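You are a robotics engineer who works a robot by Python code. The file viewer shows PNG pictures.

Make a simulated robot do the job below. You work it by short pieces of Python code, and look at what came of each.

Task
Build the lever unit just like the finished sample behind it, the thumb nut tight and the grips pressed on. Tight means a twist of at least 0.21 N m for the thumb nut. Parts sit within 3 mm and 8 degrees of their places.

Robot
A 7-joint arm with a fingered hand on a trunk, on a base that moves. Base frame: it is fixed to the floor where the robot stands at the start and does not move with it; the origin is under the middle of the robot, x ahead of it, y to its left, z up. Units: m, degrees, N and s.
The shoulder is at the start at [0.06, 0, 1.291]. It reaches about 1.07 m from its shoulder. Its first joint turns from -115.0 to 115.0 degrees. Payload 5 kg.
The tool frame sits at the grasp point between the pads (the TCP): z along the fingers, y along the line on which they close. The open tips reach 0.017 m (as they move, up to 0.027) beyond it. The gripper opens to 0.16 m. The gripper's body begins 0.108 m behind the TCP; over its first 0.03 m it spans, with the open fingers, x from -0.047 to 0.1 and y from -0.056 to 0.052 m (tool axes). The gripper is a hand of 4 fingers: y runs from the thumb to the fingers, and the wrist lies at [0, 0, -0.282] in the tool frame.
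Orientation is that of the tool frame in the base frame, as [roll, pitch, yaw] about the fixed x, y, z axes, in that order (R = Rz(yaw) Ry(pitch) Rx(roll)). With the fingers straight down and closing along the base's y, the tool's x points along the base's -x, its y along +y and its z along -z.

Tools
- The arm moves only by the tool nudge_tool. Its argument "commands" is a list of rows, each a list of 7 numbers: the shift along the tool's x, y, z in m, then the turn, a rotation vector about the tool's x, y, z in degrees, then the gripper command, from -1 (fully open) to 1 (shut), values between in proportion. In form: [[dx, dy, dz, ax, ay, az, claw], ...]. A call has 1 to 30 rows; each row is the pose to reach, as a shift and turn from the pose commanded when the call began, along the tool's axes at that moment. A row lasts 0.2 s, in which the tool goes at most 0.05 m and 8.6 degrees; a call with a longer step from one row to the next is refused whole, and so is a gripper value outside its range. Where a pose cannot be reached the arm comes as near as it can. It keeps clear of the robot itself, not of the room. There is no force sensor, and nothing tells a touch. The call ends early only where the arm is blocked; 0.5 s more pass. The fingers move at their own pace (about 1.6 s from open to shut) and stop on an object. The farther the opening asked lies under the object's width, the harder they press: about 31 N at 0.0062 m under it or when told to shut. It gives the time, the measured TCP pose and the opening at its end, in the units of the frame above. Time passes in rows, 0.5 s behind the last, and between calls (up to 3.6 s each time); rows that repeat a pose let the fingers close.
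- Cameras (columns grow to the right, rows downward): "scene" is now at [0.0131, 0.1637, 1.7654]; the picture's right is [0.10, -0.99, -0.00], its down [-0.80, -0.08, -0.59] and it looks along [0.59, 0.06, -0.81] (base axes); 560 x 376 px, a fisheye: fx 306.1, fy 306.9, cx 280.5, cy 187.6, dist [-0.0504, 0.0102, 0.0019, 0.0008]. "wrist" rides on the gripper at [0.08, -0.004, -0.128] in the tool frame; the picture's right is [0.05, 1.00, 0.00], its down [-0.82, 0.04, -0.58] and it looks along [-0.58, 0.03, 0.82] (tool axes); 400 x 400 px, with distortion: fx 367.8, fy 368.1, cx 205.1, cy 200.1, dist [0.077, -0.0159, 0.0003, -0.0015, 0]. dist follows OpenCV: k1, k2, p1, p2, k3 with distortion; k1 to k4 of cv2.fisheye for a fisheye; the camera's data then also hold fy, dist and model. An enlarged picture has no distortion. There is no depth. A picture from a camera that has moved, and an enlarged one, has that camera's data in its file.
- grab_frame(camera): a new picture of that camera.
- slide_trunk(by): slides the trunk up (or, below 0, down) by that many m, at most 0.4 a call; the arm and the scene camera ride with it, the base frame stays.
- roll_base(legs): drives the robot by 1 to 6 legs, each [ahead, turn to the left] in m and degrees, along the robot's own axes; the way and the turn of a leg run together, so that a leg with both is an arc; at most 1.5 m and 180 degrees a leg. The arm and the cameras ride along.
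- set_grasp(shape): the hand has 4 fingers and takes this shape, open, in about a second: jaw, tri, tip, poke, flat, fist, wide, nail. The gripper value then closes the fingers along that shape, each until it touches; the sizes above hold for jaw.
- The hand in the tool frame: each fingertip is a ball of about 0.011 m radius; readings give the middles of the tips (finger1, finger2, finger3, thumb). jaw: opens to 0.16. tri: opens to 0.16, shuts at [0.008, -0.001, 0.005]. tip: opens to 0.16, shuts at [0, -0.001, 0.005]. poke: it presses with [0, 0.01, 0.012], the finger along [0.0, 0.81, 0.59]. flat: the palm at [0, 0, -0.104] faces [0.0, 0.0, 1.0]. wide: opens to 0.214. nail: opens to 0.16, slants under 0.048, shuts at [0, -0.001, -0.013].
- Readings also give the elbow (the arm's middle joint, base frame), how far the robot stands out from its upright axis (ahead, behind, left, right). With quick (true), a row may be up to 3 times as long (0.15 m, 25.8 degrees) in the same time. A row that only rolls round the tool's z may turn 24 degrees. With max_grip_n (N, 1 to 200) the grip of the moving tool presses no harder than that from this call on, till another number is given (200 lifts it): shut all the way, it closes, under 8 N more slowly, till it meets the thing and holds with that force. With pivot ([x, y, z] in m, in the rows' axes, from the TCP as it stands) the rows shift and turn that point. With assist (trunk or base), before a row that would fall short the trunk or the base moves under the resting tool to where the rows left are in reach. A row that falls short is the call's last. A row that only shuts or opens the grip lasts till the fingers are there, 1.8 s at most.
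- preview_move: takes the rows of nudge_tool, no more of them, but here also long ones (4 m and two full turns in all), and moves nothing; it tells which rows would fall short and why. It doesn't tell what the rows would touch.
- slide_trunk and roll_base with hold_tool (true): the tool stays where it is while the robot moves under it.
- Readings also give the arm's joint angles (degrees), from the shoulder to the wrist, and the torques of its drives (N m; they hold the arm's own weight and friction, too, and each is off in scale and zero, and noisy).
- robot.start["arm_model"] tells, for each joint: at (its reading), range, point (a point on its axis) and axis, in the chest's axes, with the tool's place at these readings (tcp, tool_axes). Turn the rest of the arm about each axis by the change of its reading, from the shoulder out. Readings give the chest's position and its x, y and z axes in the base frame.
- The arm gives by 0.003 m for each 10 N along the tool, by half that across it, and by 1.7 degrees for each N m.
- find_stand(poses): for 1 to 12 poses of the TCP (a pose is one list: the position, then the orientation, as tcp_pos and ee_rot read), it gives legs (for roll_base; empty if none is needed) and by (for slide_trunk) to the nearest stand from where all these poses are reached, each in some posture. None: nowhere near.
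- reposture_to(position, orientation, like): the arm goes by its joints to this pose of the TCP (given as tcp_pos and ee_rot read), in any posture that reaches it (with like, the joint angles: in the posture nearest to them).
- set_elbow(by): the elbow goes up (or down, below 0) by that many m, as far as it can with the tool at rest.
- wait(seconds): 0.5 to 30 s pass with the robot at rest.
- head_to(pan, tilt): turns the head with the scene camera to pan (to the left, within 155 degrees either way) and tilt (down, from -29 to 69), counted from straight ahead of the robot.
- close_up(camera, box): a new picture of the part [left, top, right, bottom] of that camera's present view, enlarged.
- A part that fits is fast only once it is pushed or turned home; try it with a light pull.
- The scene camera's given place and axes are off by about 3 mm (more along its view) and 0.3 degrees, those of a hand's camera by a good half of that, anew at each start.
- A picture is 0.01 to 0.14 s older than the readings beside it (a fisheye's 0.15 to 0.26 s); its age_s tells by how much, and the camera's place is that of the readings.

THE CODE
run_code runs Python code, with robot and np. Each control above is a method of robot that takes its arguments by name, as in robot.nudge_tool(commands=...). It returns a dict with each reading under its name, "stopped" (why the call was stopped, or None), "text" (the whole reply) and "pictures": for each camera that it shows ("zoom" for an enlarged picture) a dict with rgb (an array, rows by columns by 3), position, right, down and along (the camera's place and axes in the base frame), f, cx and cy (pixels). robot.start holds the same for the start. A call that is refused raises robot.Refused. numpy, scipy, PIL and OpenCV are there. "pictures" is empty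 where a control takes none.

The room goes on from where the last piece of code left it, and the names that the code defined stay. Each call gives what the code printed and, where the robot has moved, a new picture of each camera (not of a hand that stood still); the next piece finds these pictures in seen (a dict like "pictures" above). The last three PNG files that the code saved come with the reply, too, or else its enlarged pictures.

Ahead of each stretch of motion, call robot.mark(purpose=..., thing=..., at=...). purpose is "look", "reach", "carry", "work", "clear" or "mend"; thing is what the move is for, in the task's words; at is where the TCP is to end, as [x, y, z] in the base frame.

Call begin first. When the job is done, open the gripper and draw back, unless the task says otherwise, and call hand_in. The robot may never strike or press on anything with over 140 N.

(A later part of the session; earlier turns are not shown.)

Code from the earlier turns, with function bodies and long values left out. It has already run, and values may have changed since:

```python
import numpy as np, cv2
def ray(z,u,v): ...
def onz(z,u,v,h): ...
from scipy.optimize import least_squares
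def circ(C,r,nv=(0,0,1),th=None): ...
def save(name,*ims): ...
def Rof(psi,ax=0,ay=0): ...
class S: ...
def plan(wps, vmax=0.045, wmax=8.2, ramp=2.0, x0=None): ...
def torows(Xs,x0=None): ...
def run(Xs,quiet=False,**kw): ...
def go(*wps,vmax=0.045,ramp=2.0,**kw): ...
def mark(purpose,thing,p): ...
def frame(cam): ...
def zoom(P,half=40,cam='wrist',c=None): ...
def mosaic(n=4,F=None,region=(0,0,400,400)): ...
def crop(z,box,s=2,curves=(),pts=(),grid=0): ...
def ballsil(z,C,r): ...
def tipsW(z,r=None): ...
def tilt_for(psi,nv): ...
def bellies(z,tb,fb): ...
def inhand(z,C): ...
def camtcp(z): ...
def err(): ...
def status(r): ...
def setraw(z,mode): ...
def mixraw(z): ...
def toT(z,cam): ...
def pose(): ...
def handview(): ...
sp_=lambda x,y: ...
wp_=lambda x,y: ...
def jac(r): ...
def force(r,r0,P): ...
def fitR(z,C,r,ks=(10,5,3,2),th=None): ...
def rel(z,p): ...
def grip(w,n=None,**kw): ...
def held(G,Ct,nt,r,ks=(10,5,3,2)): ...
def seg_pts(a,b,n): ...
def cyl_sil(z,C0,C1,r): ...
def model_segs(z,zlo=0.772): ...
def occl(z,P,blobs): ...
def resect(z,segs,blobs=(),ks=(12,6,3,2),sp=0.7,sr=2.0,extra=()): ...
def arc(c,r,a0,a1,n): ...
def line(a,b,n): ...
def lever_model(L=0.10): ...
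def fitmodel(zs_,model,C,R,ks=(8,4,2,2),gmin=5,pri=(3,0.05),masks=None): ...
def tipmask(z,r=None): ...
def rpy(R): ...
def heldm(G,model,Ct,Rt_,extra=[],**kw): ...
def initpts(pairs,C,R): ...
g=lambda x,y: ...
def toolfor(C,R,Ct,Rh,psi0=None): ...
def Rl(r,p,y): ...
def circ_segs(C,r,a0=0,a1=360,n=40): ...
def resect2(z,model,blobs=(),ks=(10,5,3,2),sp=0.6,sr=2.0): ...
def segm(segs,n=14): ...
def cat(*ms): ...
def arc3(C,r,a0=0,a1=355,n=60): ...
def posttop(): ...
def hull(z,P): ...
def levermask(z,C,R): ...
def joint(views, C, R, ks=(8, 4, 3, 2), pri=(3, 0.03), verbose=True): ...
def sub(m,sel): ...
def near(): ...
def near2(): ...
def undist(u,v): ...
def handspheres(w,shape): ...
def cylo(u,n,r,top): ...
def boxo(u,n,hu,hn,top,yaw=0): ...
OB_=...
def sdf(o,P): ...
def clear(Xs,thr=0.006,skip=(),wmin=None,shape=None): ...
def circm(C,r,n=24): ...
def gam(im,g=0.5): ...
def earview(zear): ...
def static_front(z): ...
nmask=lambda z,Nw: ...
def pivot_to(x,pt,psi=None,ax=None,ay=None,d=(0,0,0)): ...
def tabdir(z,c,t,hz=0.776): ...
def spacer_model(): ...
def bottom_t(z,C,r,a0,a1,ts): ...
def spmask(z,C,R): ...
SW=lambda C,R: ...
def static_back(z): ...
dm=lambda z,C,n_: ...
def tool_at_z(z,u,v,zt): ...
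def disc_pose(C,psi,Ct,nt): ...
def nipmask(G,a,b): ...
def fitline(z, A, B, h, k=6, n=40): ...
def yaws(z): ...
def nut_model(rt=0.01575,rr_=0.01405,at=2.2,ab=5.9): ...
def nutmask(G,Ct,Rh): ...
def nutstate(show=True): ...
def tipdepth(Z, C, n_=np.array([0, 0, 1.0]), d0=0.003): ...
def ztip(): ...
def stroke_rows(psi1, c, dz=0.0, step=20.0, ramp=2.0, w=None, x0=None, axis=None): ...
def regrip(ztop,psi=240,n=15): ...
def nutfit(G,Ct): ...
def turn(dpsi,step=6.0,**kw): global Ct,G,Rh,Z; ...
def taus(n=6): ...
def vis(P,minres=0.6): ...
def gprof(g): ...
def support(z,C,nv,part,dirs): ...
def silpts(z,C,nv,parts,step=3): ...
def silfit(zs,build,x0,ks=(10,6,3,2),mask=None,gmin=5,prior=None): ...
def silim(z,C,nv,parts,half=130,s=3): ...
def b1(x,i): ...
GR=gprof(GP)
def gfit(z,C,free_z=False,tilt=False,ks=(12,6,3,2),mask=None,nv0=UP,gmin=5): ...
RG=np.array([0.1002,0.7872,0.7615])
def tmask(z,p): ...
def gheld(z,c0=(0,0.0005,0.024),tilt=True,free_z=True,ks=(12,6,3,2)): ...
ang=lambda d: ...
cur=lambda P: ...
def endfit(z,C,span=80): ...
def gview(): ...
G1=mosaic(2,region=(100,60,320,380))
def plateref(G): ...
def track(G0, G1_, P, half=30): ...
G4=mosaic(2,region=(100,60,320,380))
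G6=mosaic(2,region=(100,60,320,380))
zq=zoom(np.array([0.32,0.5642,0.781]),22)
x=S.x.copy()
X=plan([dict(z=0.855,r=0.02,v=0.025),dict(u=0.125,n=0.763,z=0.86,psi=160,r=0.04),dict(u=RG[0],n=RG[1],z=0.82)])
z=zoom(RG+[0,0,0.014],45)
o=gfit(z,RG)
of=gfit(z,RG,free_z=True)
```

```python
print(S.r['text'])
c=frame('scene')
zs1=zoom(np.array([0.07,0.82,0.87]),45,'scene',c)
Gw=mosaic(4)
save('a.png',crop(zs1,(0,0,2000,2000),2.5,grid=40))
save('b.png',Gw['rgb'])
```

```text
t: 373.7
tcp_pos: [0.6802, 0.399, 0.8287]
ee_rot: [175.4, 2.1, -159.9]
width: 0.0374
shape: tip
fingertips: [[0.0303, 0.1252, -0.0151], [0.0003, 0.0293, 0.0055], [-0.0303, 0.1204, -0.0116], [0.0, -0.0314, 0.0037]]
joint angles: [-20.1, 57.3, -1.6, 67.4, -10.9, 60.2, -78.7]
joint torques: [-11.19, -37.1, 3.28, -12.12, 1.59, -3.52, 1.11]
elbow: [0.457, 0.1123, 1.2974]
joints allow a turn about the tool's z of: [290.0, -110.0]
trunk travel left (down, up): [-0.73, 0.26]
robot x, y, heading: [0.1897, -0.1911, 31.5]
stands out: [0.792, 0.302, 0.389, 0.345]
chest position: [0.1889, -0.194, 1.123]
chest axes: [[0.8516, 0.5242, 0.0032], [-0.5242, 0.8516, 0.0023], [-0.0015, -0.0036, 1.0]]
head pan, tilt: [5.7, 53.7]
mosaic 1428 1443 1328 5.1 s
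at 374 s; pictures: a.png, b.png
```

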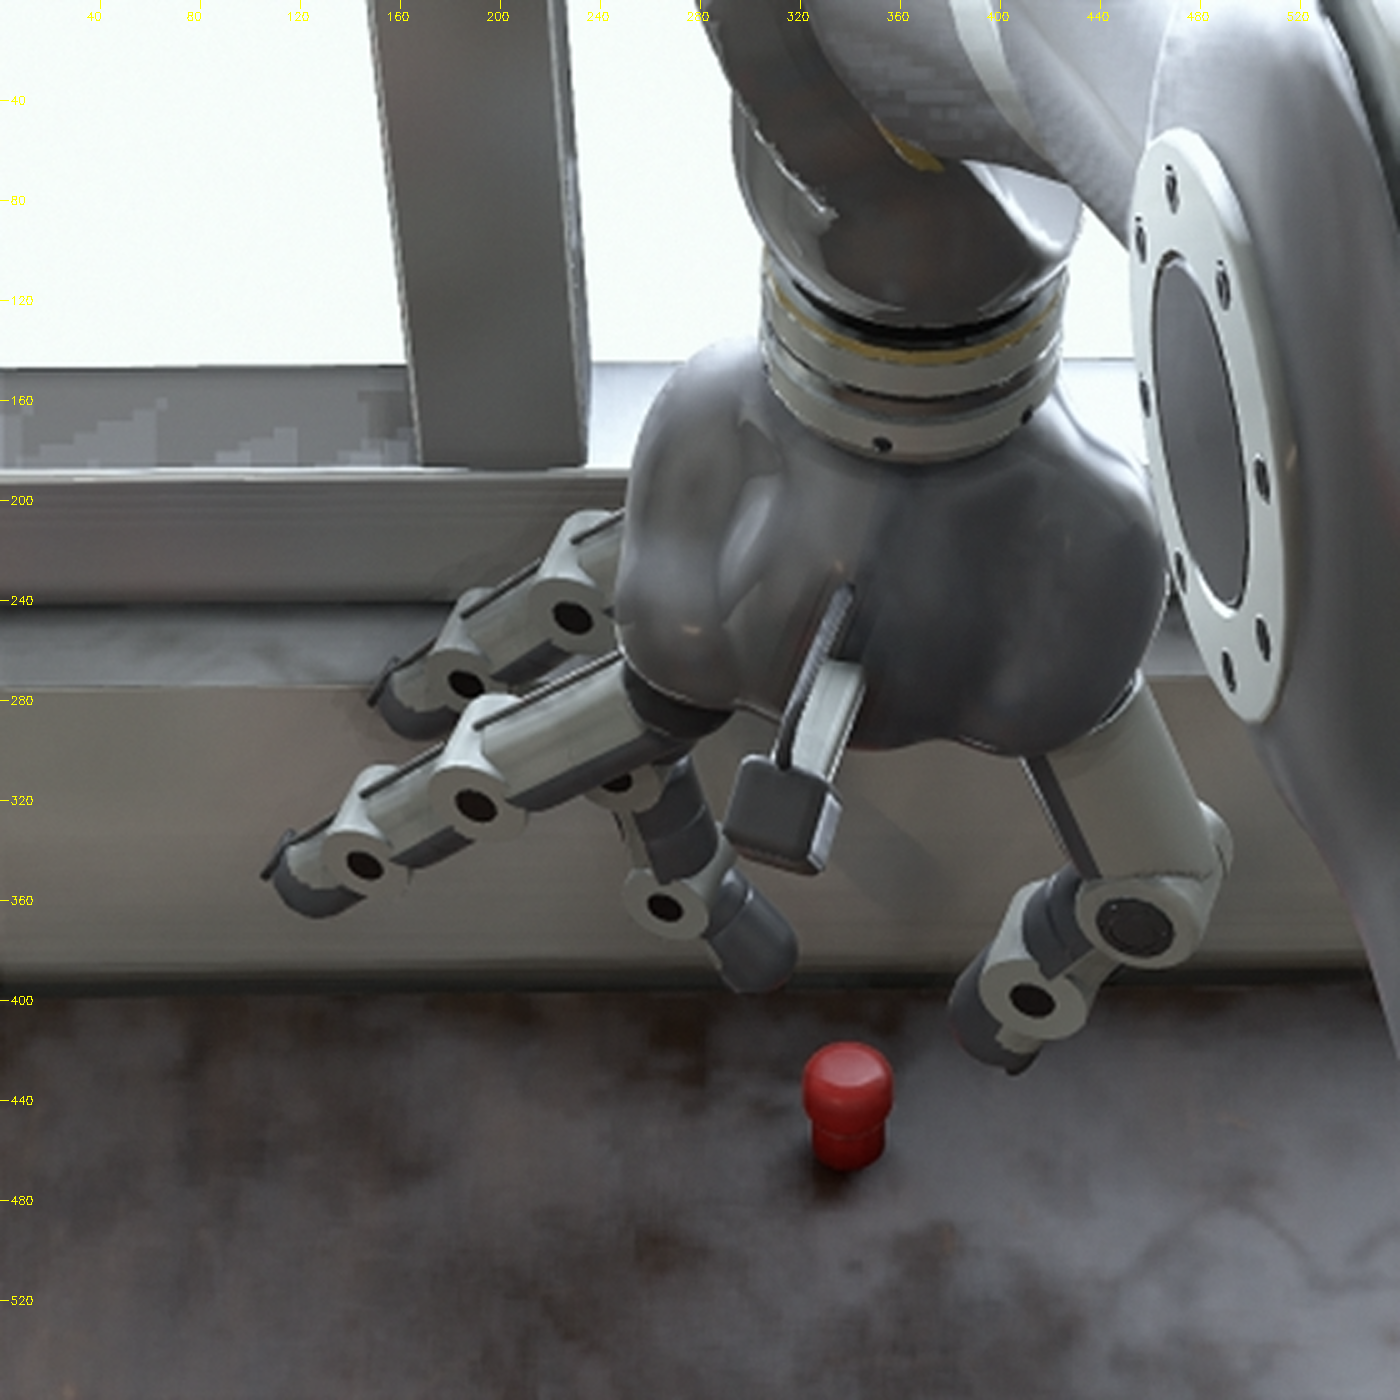

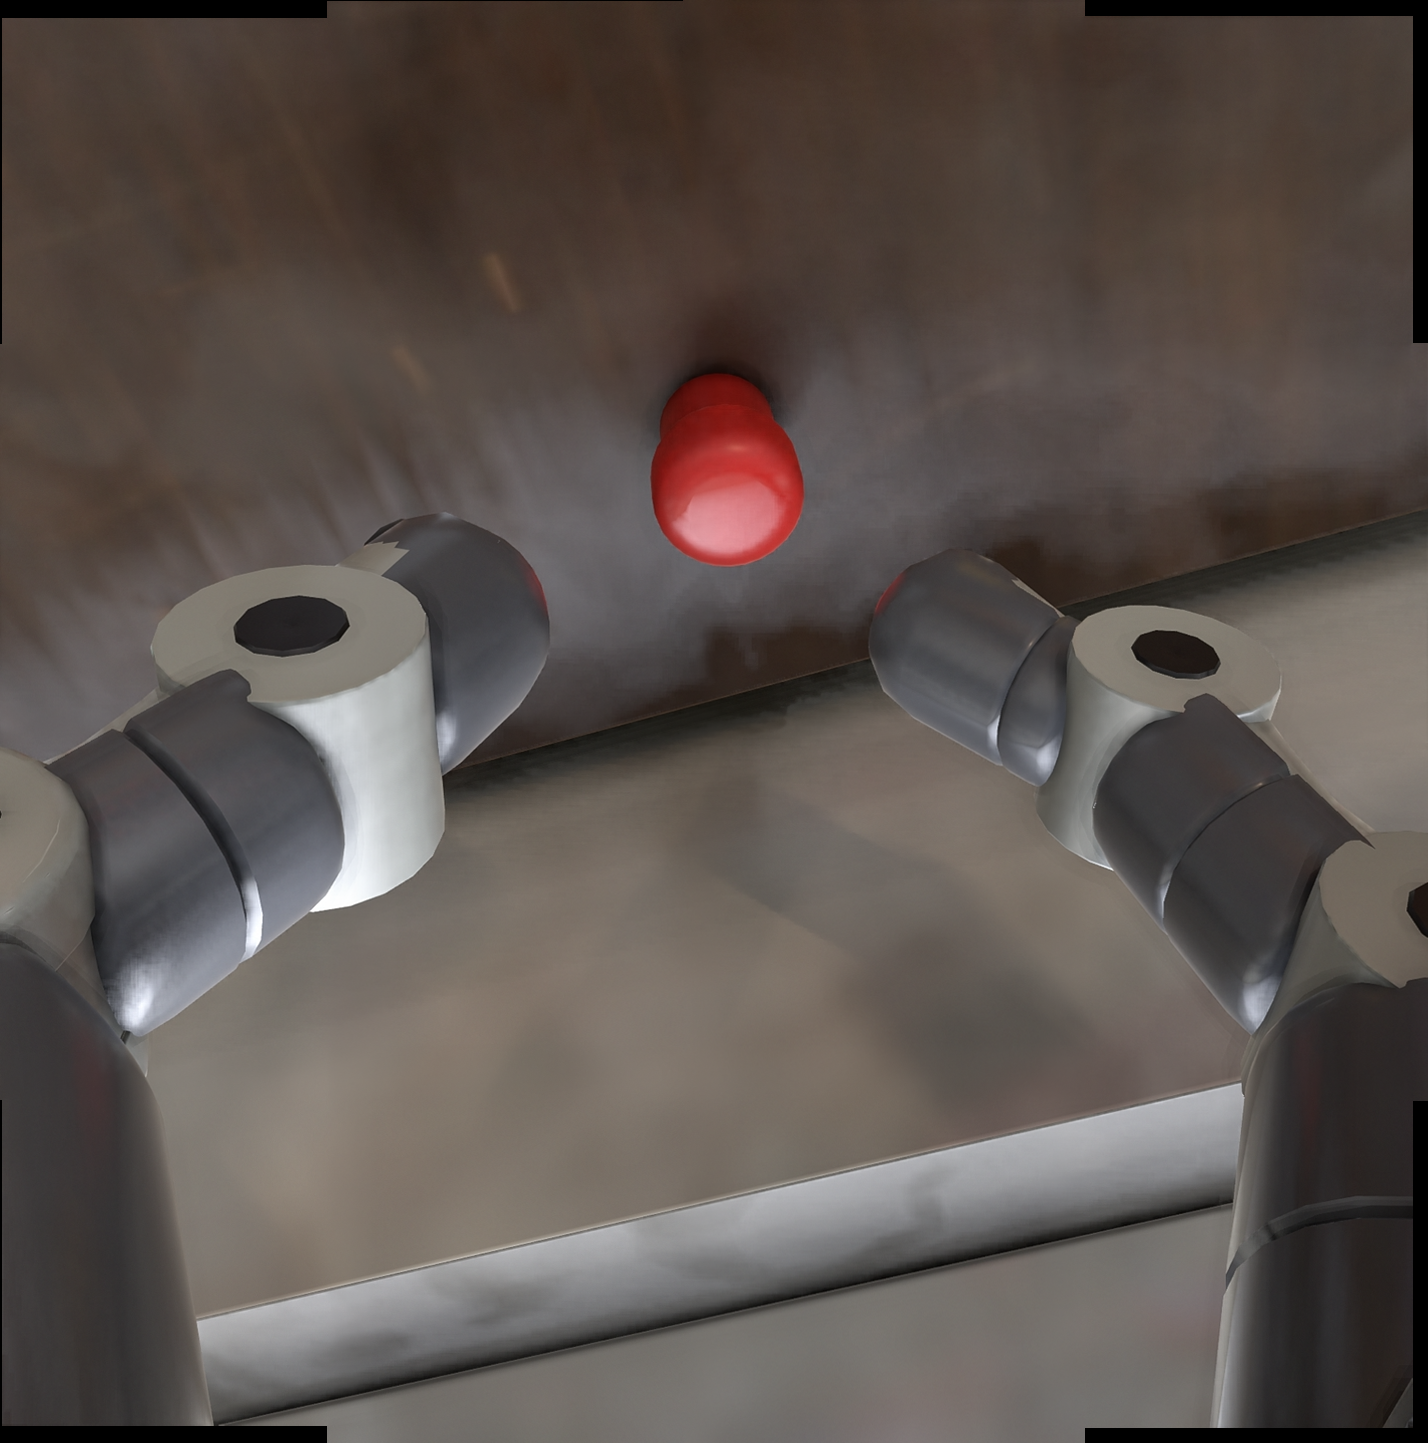

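```python
print(np.round(tipsW(Gw),4))
# ledge edge: line along u; solve n,z from both views
def resid(x):
    out=[]
    for z,pts in ((Gw,[(200,1321),(1240,1081)]),(zs1,[(0,274.5),(140,275),(500,270)])):
        A=np.array([0,x[0],x[1]]); d=np.array([1,x[2],0.]); nn=np.cross(A-z['position'],d); nn/=np.linalg.norm(nn)
        out+=[ray(z,*p)@nn for p in pts]
    return np.array(out)*1e3
s=least_squares(resid,[0.87,0.86,0]); print(s.x,s.fun)
print(onz(Gw,450,771,0.7615),onz(Gw,1400,517,0.7615))
print(OB_['wall'])
```

```text
[[-0.0237  0.7928  0.8495]
 [ 0.076   0.7908  0.8256]
 [ 0.0003  0.8487  0.8469]
 [ 0.1336  0.7715  0.825 ]]
[0.8787 0.8295 0.0358] [-1.1999  1.0058 -2.4109 -0.1202  2.5113]
[0.1674 0.8354 0.7615] [-0.0043  0.8332  0.7615]
('b', array([0.3 , 1.09]), (2, 0.2), 2, 0)
at 374 s; pictures: none, as the robot has not moved
```

```python
OB_['wall']=('b',np.array([0.3,1.058]),(2,0.2),2,0)
clear(np.array([*RG[:2],0.7855,186,0,0,0.038]),0.03)
mark('mend','red grip',[*RG[:2],0.824])
go(dict(psi=186,z=0.824),ramp=1.0)
print(S.r['fingertips'],S.r['chest position'])
z=zoom(RG+[0,0,0.014],45); o=gfit(z,RG); print(o, rel(z,o[0])); of=gfit(z,RG,free_z=True); print(of,rel(z,of[0]))
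save('a.png',silim(z,o[0],o[1],GR,half=200,s=1.5))
```

```text
clear: {'table': (np.float64(5.5), 't0', 0.0), 'wall': (np.float64(15.2), 'palm', 0.0), 'red': (np.float64(6.0), 't0', 0.0)} rows 1
t 375.2 stop None cmd [  0.1002   0.7872   0.824  186.       0.       0.       0.038 ] 
  cam-cmd mm [-0.9 -1.3 -0. ] read-cmd [-0.5 -0.7 -0.5] deg [-0.02 -0.1   0.08] w 0.0374 tips [0.0003, 0.0293, 0.0055] [0.0, -0.0314, 0.0037] 
  q [-20.7, 60.9, -0.5, 60.2, -18.6, 69.1, -101.3] tau [-0.48, -50.64, -0.66, -9.46, 0.06, 0.12, 0.13]
[[0.0303, 0.1252, -0.0151], [0.0003, 0.0293, 0.0055], [-0.0299, 0.125, -0.0153], [0.0, -0.0314, 0.0037]] [0.1915, -0.1894, 1.1214]
(array([0.0991, 0.7872, 0.7615]), array([-0.,  0.,  1.]), 1.0, 229) [0.0996 0.7878 0.7615]
(array([0.0991, 0.7871, 0.7618]), array([-0.,  0.,  1.]), 1.0, 229) [0.0996 0.7877 0.7618]
at 375 s; pictures: scene, wrist, a.png
```

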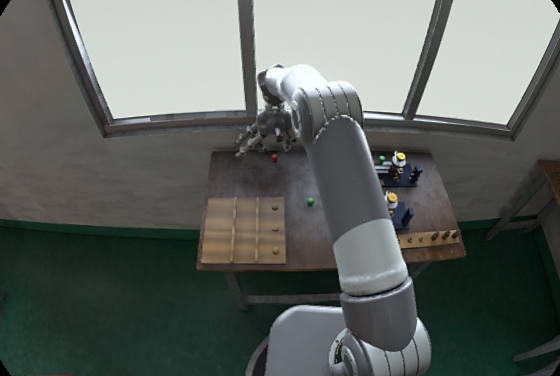

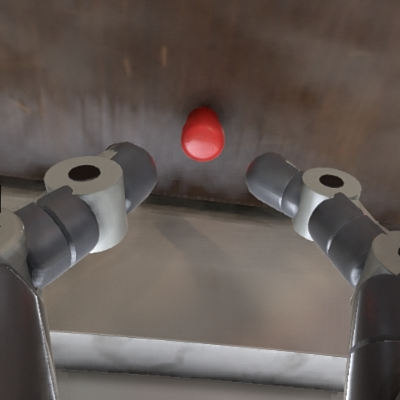

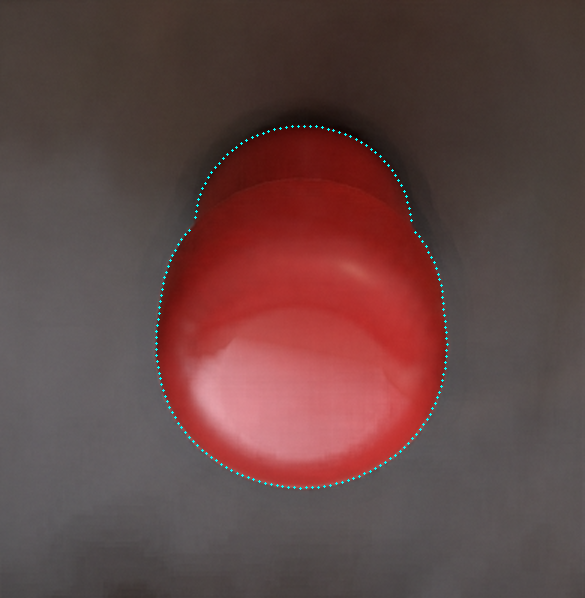

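```python
mark('reach','red grip',[*RG[:2],0.7855])
p=rel(z,o[0])-Rof(186)@[0.0004,0.0005,0]
go(dict(u=p[0],n=p[1],z=p[2]+0.0240,w=0.034,v=0.02))
z=near2(); o=gfit(z,RG,free_z=True); ih=inhand(z,o[0]); print(o,ih)
if abs(ih[0])<0.002 and abs(ih[1])<0.003 and 0.022<ih[2]<0.026:
    r=grip(0.0,24); print(r['fingertips']); S.sq=1
    z=near2(); o=gheld(z); o3=gheld(z,free_z=False)
save('a.png',silim(z,o[0],o[1],GR,half=200,s=1.5))
```

```text
t 376.5 stop None cmd [  0.1      0.7883   0.7855 186.       0.       0.       0.034 ] 
  cam-cmd mm [ 0.2 -2.6  0.4] read-cmd [ 0.6 -1.  -1.7] deg [-0.07 -0.09  0.02] w 0.0341 tips [0.0001, 0.0276, 0.0061] [-0.0001, -0.0303, 0.0039] 
  q [-20.5, 64.6, -0.1, 59.0, -18.0, 66.2, -100.0] tau [0.54, -52.92, -0.69, -8.7, 0.08, -0.04, 0.06]
(array([0.0999, 0.7865, 0.7619]), array([0., 0., 1.]), 1.0, 270) [0.0004 0.0003 0.0238]
t 378.0 stop None cmd [  0.1      0.7883   0.7855 186.       0.       0.       0.    ] 
  cam-cmd mm [ 0.2 -2.6  0.6] read-cmd [ 0.6 -1.  -1.5] deg [-0.04 -0.08  0.02] w 0.0173 tips [-0.0003, 0.0176, 0.0062] [-0.0003, -0.0203, 0.0027] 
  q [-20.5, 64.5, -0.1, 59.0, -18.0, 66.1, -100.0] tau [-0.36, -51.99, -1.1, -9.0, 0.06, 0.08, 0.11]
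[[0.0303, 0.1078, -0.0005], [-0.0003, 0.0176, 0.0062], [-0.03, 0.1104, -0.0046], [-0.0003, -0.0203, 0.0027]]
bottom in hand mm [ 0.66 -0.18 22.95] axis tilt deg [0.5 1.8] T [0.1004 0.7863 0.7629] (1.0, 135)
bottom in hand mm [ 0.24 -0.17 24.  ] axis tilt deg [-0.6  1.9] T [0.1004 0.7867 0.7618] (1.0, 135)
at 378 s; pictures: scene, wrist, a.png
```

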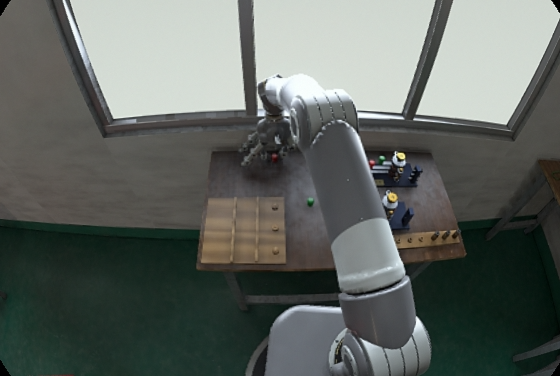

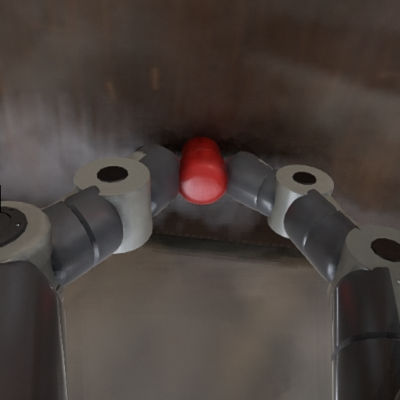

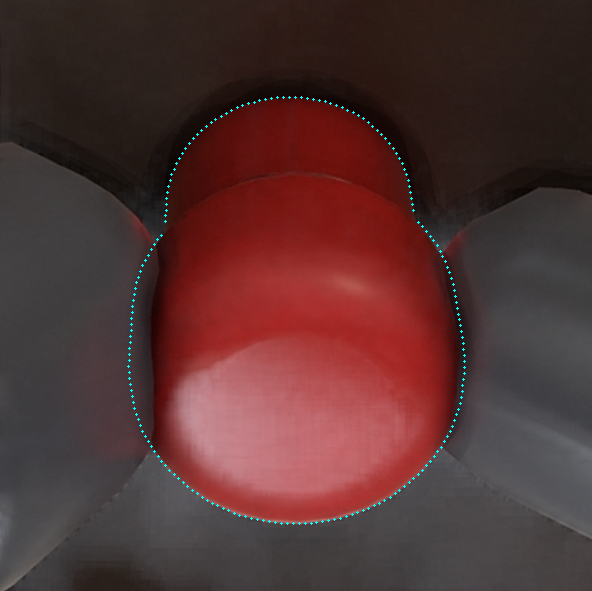

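```python
OB_.pop('red',None)
PM=np.array([0.3577,0.5642,0.8022])
X=plan([dict(u=0.112,n=0.765,z=0.845,r=0.03,v=0.03),dict(u=0.335,n=0.583,z=0.878,psi=92,ax=-1.5,r=0.03),dict(u=PM[0]+0.0003,n=PM[1]-0.0005,z=0.8645,psi=90)])
clear(X,0.02,wmin=0.02); print(X.round(3))
mark('carry','red grip',[PM[0],PM[1],0.827])
run(X,max_grip_n=31)
z=toT(robot.close_up(camera='wrist',box=[150,80,260,220])['pictures']['zoom'],'wrist')
zh=gview(); o=gheld(zh); o3=gheld(zh,free_z=False)
zp=zoom(PM+[0.001,0,0.005],22)
Gpm=mosaic(4)
save('a.png',crop(zp,(0,0,400,400),2,curves=[circ(PM,0.0058),circ(PM+[0,0,0.01],0.003)],grid=20))
save('b.png',Gpm['rgb'])
```

```text
clear: {'table': (np.float64(12.1), 't0', 0.0), 'wall': (np.float64(16.7), 'palm', 0.0), 'sarms': (np.float64(18.8), 's3_0', 14.5)} rows 16
[[  0.101   0.786   0.792 186.      0.      0.      0.   ]
 [  0.105   0.778   0.812 186.      0.      0.      0.   ]
 [  0.116   0.764   0.838 183.81   -0.035   0.      0.   ]
 [  0.136   0.745   0.849 175.869  -0.162   0.      0.   ]
 [  0.155   0.73    0.851 167.814  -0.29    0.      0.   ]
 [  0.174   0.714   0.854 159.76   -0.419   0.      0.   ]
 [  0.193   0.699   0.857 151.705  -0.547   0.      0.   ]
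 [  0.212   0.683   0.86  143.651  -0.676   0.      0.   ]
 [  0.232   0.667   0.863 135.596  -0.804   0.      0.   ]
 [  0.251   0.652   0.866 127.542  -0.933   0.      0.   ]
 [  0.27    0.636   0.868 119.488  -1.061   0.      0.   ]
 [  0.289   0.621   0.871 111.433  -1.19    0.      0.   ]
 [  0.308   0.605   0.874 103.379  -1.318   0.      0.   ]
 [  0.329   0.588   0.876  95.327  -1.444   0.      0.   ]
 [  0.35    0.57    0.869  90.66   -1.5     0.      0.   ]
 [  0.358   0.564   0.864  90.     -1.5     0.      0.   ]]
t 381.7 stop None cmd [ 0.358   0.5637  0.8645 90.     -1.5     0.      0.    ] 
  cam-cmd mm [-0.7  0.3 -0.2] read-cmd [-0.1  0.6 -0.1] deg [-0.03  0.08 -0.11] w 0.0169 tips [-0.0003, 0.0176, 0.0062] [-0.0003, -0.0203, 0.0027] 
  q [-15.7, 29.5, -22.9, 117.7, 9.6, 40.6, -37.7] tau [-0.09, -31.59, -2.73, -6.87, -0.04, 0.04, 0.1]
bottom in hand mm [ 0.73 -0.11 22.5 ] axis tilt deg [0.9 2. ] T [0.3569 0.5643 0.8419] (1.0, 125)
bottom in hand mm [ 0.12 -0.09 24.  ] axis tilt deg [-0.6  2.1] T [0.3575 0.5644 0.8404] (0.98, 127)
mosaic 1428 1443 1328 5.1 s
at 382 s; pictures: scene, wrist, a.png, b.png
```

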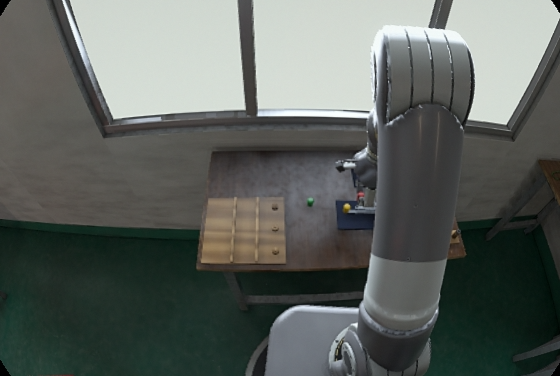

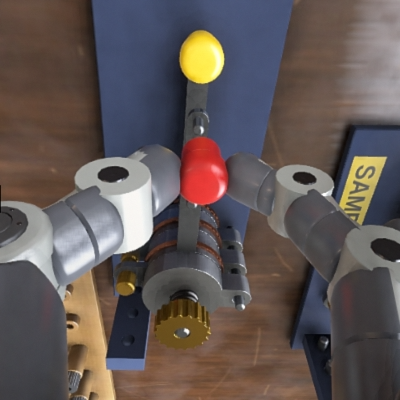

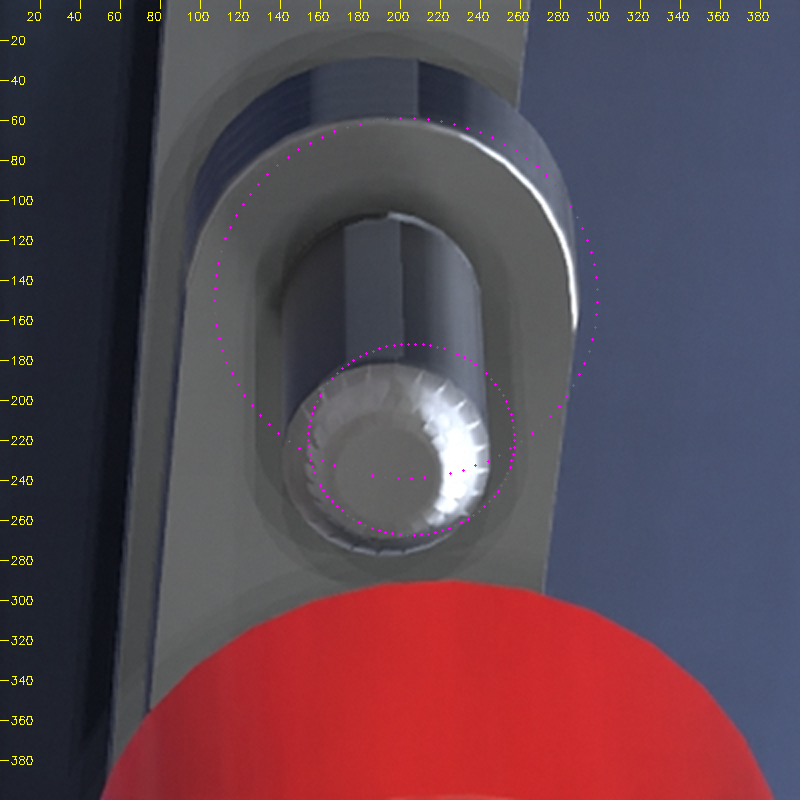

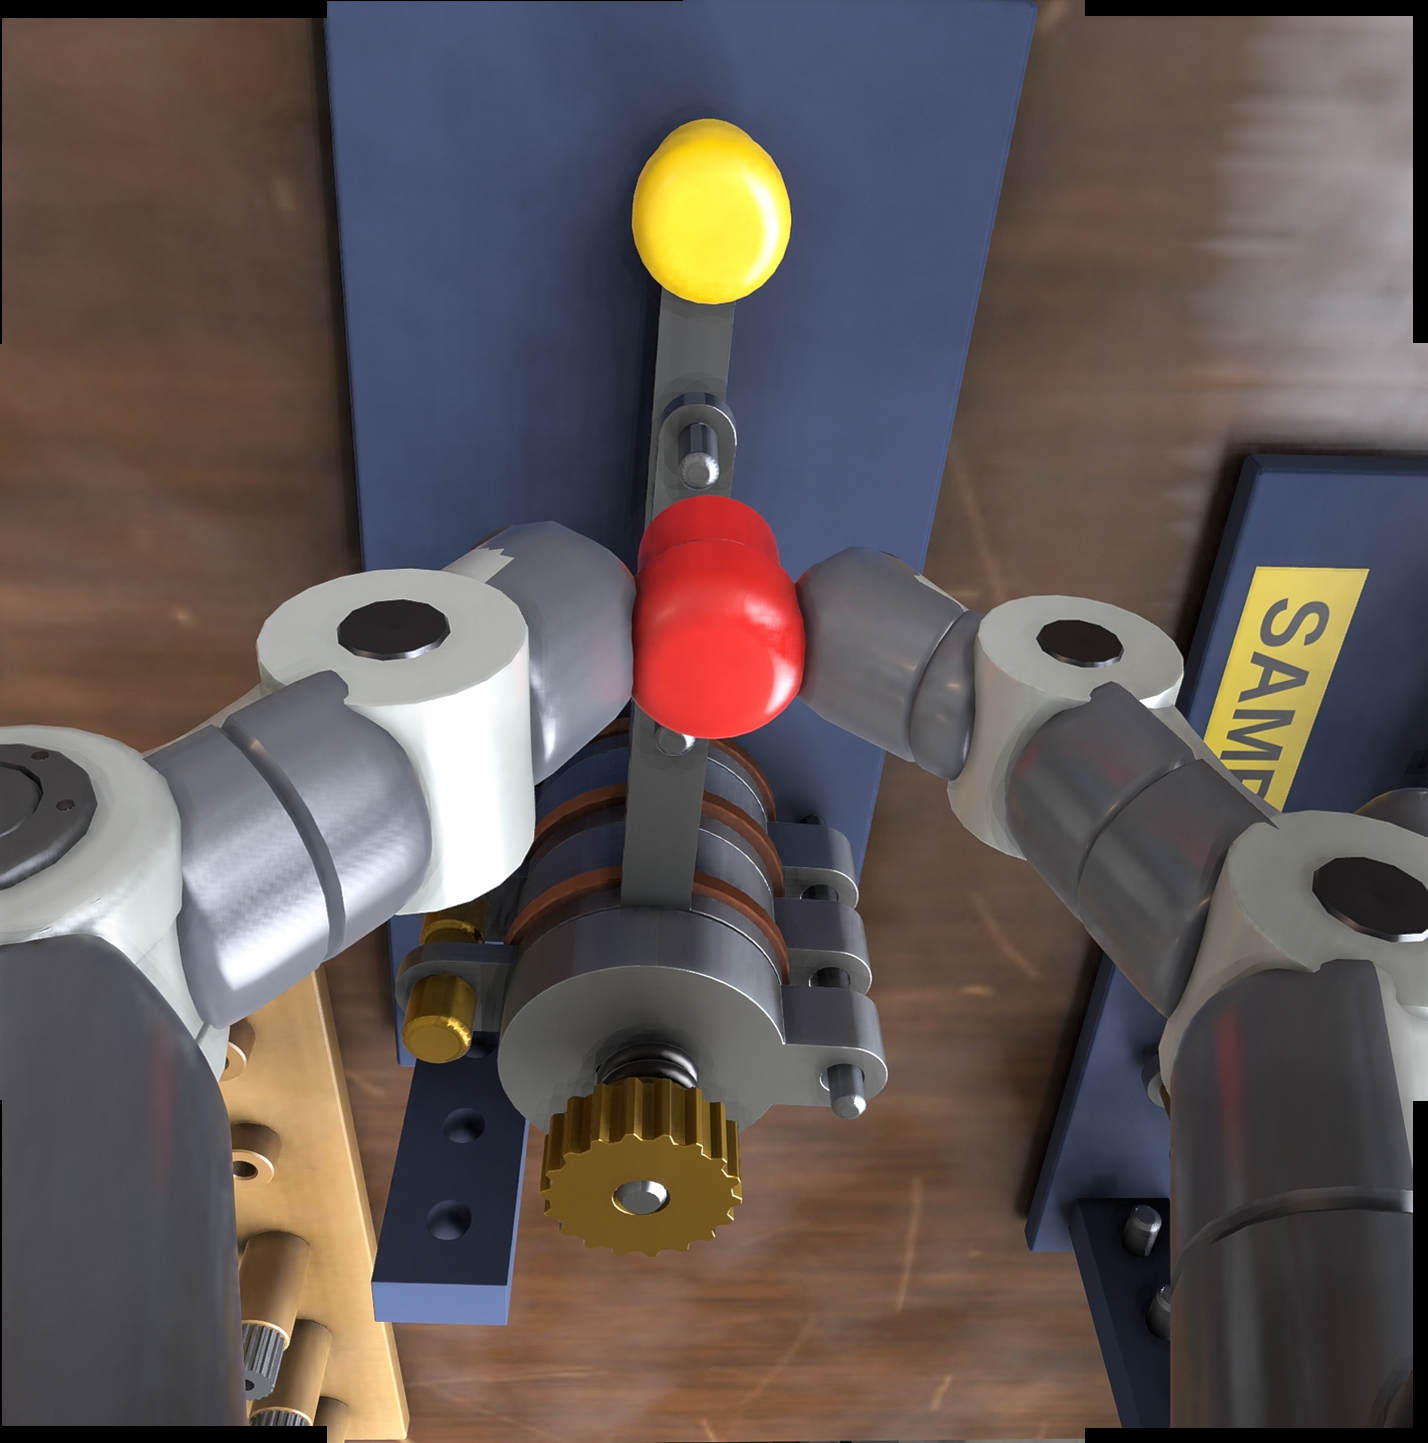

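```python
c=endfit(zp,PM+[0,-0.0007,0],span=88); print(c)
gb=o[0]*0.35+o3[0]*0.65; d=c[0]-gb; print(d)
go(dict(d=[d[0],d[1],-0.0245],v=0.012))
r0=S.r
z=gview(); o=gheld(z); o3=gheld(z,free_z=False)
c=endfit(z,c[0]); print(c); gb=o[0]*0.35+o3[0]*0.65; d=c[0]-gb; print(d)
save('a.png',crop(z,(0,0,400,400),2,curves=[circ(c[0],0.0058),circ(o3[0],0.009)],grid=20))
```

```text
(array([0.3577, 0.5634, 0.8022]), 0.0058, 0.7166666666666667)
[ 0.0004 -0.001  -0.0387]
t 383.2 stop None cmd [ 0.3584  0.5627  0.84   90.     -1.5     0.      0.    ] 
  cam-cmd mm [-1.2 -0.7  0.8] read-cmd [ 1.6 -1.  -1.2] deg [-0.16  0.09 -0.06] w 0.0169 tips [-0.0003, 0.0176, 0.0062] [-0.0003, -0.0203, 0.0027] 
  q [-14.1, 32.2, -21.1, 118.0, 12.2, 37.1, -38.3] tau [0.27, -32.9, -2.33, -6.01, 0.06, -0.15, 0.17]
bottom in hand mm [ 0.78 -0.13 22.41] axis tilt deg [1. 2.] T [0.357  0.5628 0.818 ] (0.99, 127)
bottom in hand mm [ 0.15 -0.12 24.  ] axis tilt deg [-0.6  2.1] T [0.3577 0.5628 0.8164] (1.0, 127)
(array([0.3568, 0.5636, 0.8022]), 0.0058, 0.7833333333333333)
[-0.0006  0.0008 -0.0148]
at 383 s; pictures: scene, wrist, a.png
```

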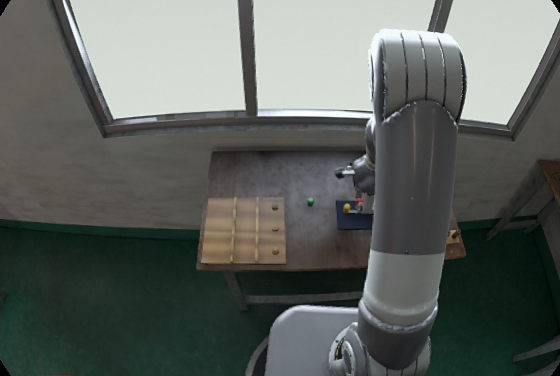

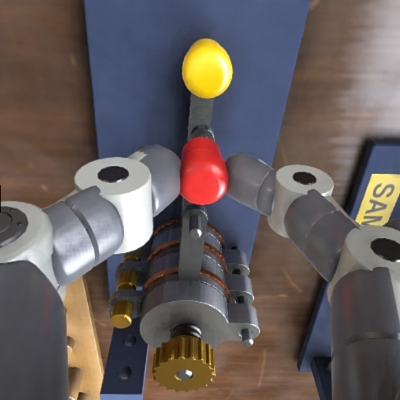

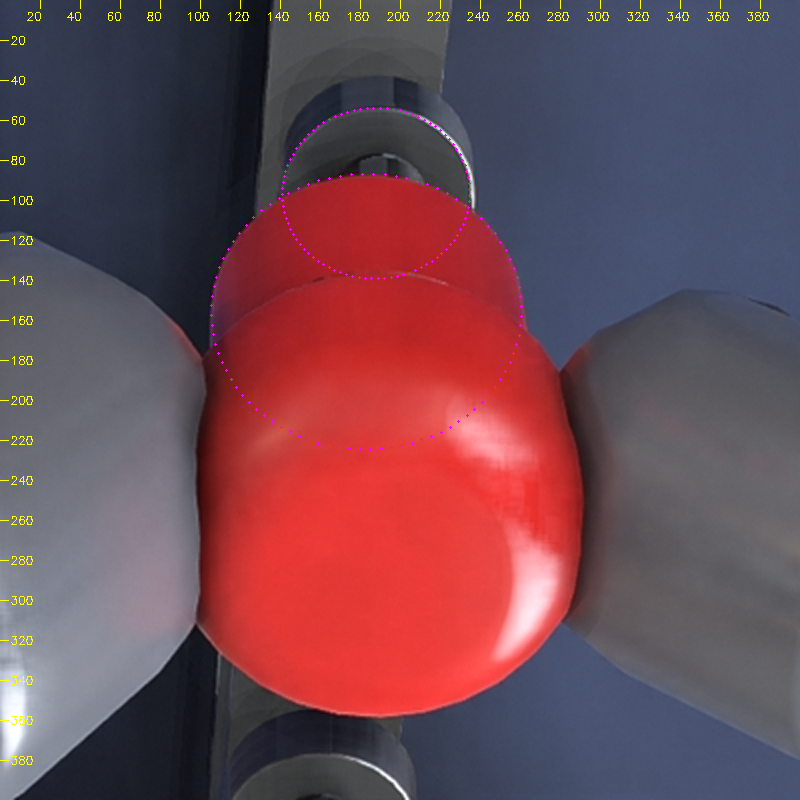

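```python
mark('work','red grip',[0.358,0.5634,0.826])
go(dict(d=[-0.0005,0.0007,-0.002],v=0.003,r=0.001),dict(z=0.8275,v=0.003))
z=gview(); o3=gheld(z,free_z=False)
G1=mosaic(2,region=(100,40,320,380))
save('a.png',crop(z,(0,0,400,400),2),G1['rgb'])
```

```text
t 384.6 stop None cmd [ 0.3579  0.5634  0.8275 90.     -1.5     0.      0.    ] 
  cam-cmd mm [-0.9 -0.6  0.3] read-cmd [ 0.8  0.2 -1.8] deg [-0.04  0.02  0.01] w 0.017 tips [-0.0003, 0.0176, 0.0062] [-0.0003, -0.0203, 0.0027] 
  q [-13.4, 33.6, -20.2, 117.9, 13.4, 35.5, -38.4] tau [0.55, -32.48, -1.56, -5.49, 0.06, -0.19, 0.06]
bottom in hand mm [ 0.02 -0.13 24.  ] axis tilt deg [-0.5  2.2] T [0.3575 0.5636 0.8037] (1.0, 126)
mosaic 645 773 822 1.2 s
at 385 s; pictures: scene, wrist, a.png
```

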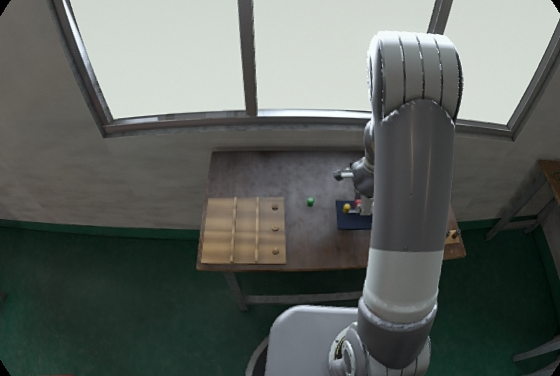

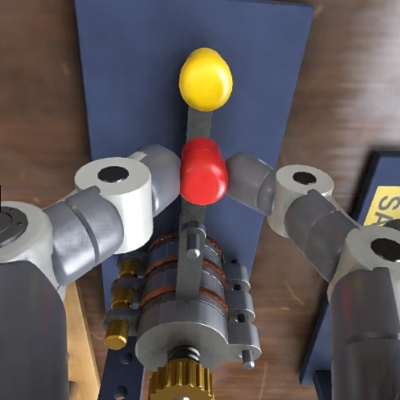

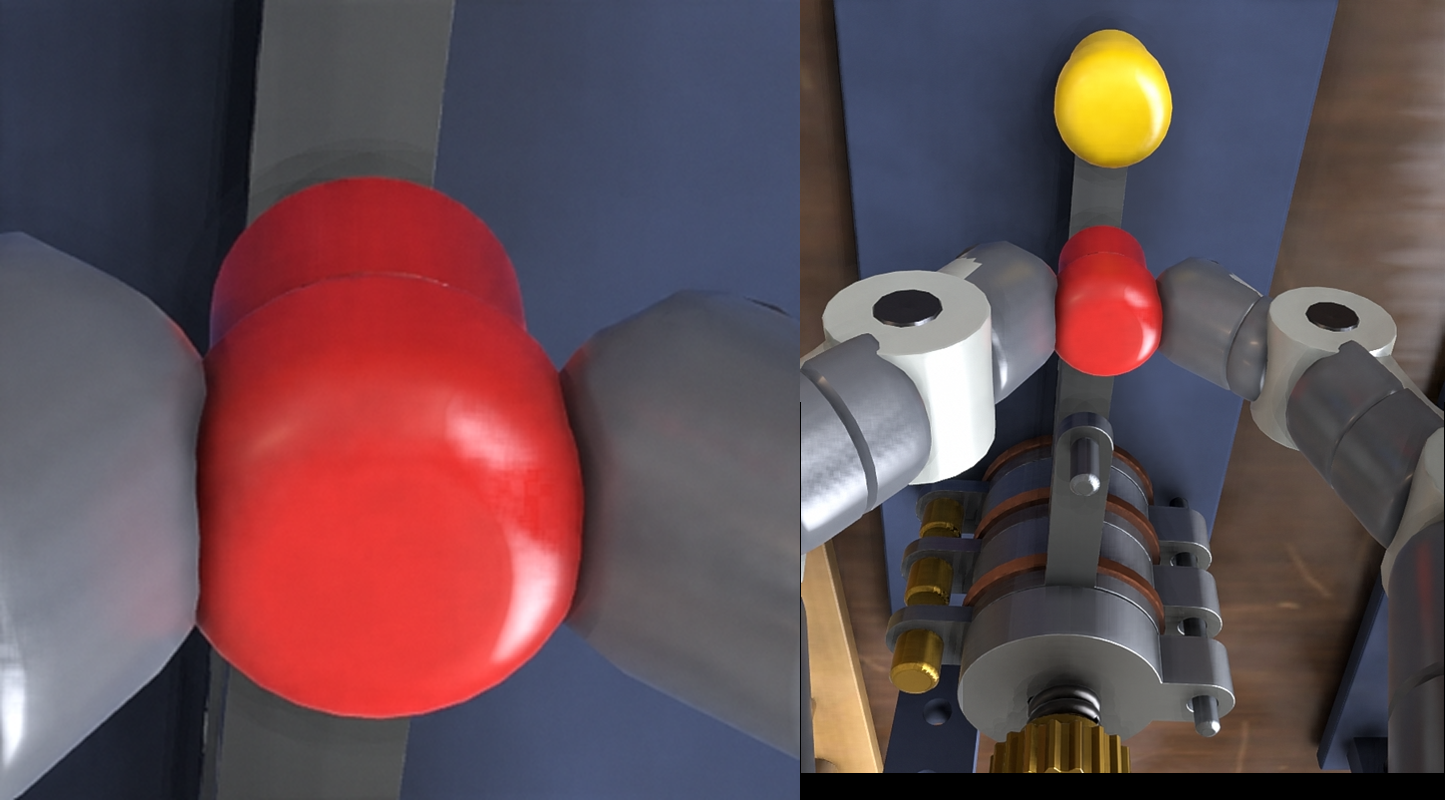

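```python
go(dict(z=0.8135,v=0.003))
G5=mosaic(2,region=(100,40,320,380))
REF=[(0.391,0.562,0.835),(0.4595,0.593,0.82),(0.325,0.5643,0.805)]
for P in REF: print(track(G1,G5,P))
print('grip',track(G1,G5,(0.3575,0.5636,0.82),half=50))
save('a.png',G1['rgb'],G5['rgb'])
```

```text
t 386.2 stop None cmd [ 0.3579  0.5634  0.8135 90.     -1.5     0.      0.    ] 
  cam-cmd mm [-0.2 -0.  11.3] read-cmd [ 0.4 -0.7 10.2] deg [ 0.3   0.01 -0.01] w 0.0185 tips [-0.0005, 0.0177, 0.0053] [0.0001, -0.0192, 0.0025] 
  q [-12.9, 34.1, -19.7, 117.9, 14.0, 34.6, -38.6] tau [0.88, -15.06, -0.81, -2.51, 0.05, -0.74, 0.04]
mosaic 645 773 822 1.0 s
(array([2.1 , 8.57]), 0.96)
(array([2.12, 7.13]), 0.98)
(array([2.68, 4.31]), 0.98)
grip (array([0.36, 4.75]), 0.97)
at 386 s; pictures: scene, wrist, a.png
```

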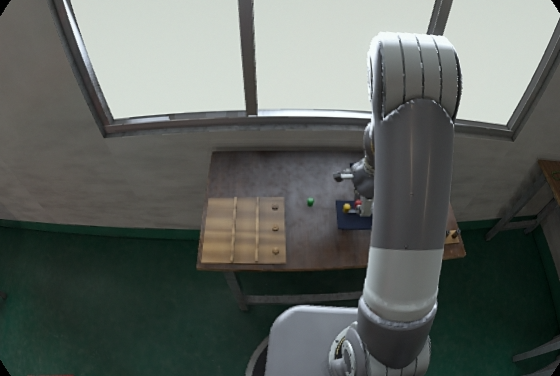

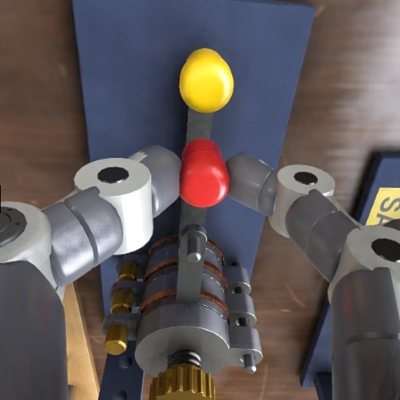

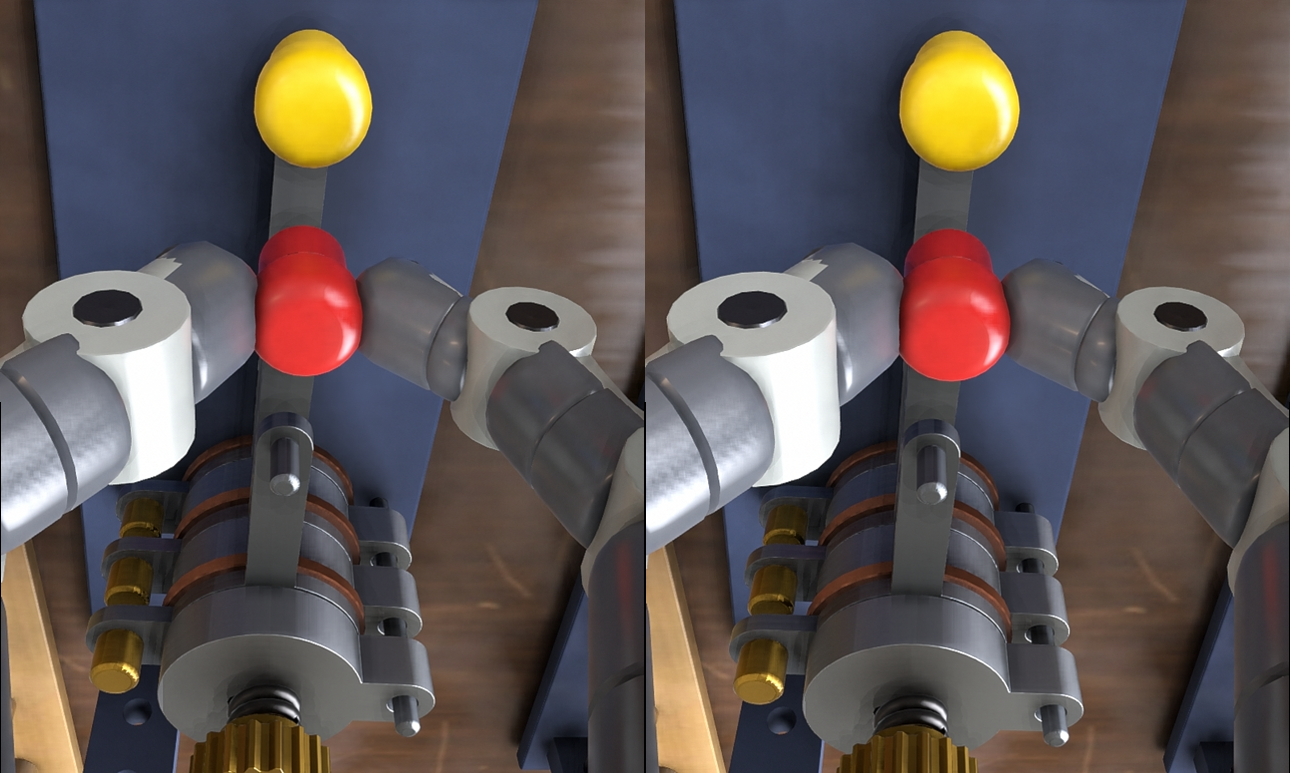

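```python
go(dict(z=0.8297,v=0.005))
G6=mosaic(2,region=(100,40,320,380))
for P in REF: print(track(G1,G6,P))
print('grip',track(G1,G6,(0.3575,0.5636,0.82),half=50))
z=gview()
save('a.png',crop(z,(0,0,400,400),2),G6['rgb'])
```

```text
t 387.8 stop None cmd [ 0.3579  0.5634  0.8297 90.     -1.5     0.      0.    ] 
  cam-cmd mm [-0.  -0.4  1.1] read-cmd [ 1.3 -0.3 -0.3] deg [ 0.06 -0.   -0.02] w 0.0175 tips [-0.0002, 0.0183, 0.0056] [-0.0001, -0.02, 0.0035] 
  q [-14.2, 33.4, -21.2, 118.0, 14.2, 35.8, -39.3] tau [0.08, -32.62, -3.05, -5.21, -0.01, 0.06, 0.16]
mosaic 645 773 822 1.1 s
(array([  2.8 , -10.83]), 0.96)
(array([ 0.86, -9.71]), 0.98)
(array([ 2.36, -6.39]), 0.99)
grip (array([-0.6 ,  0.56]), 0.99)
at 388 s; pictures: scene, wrist, a.png
```

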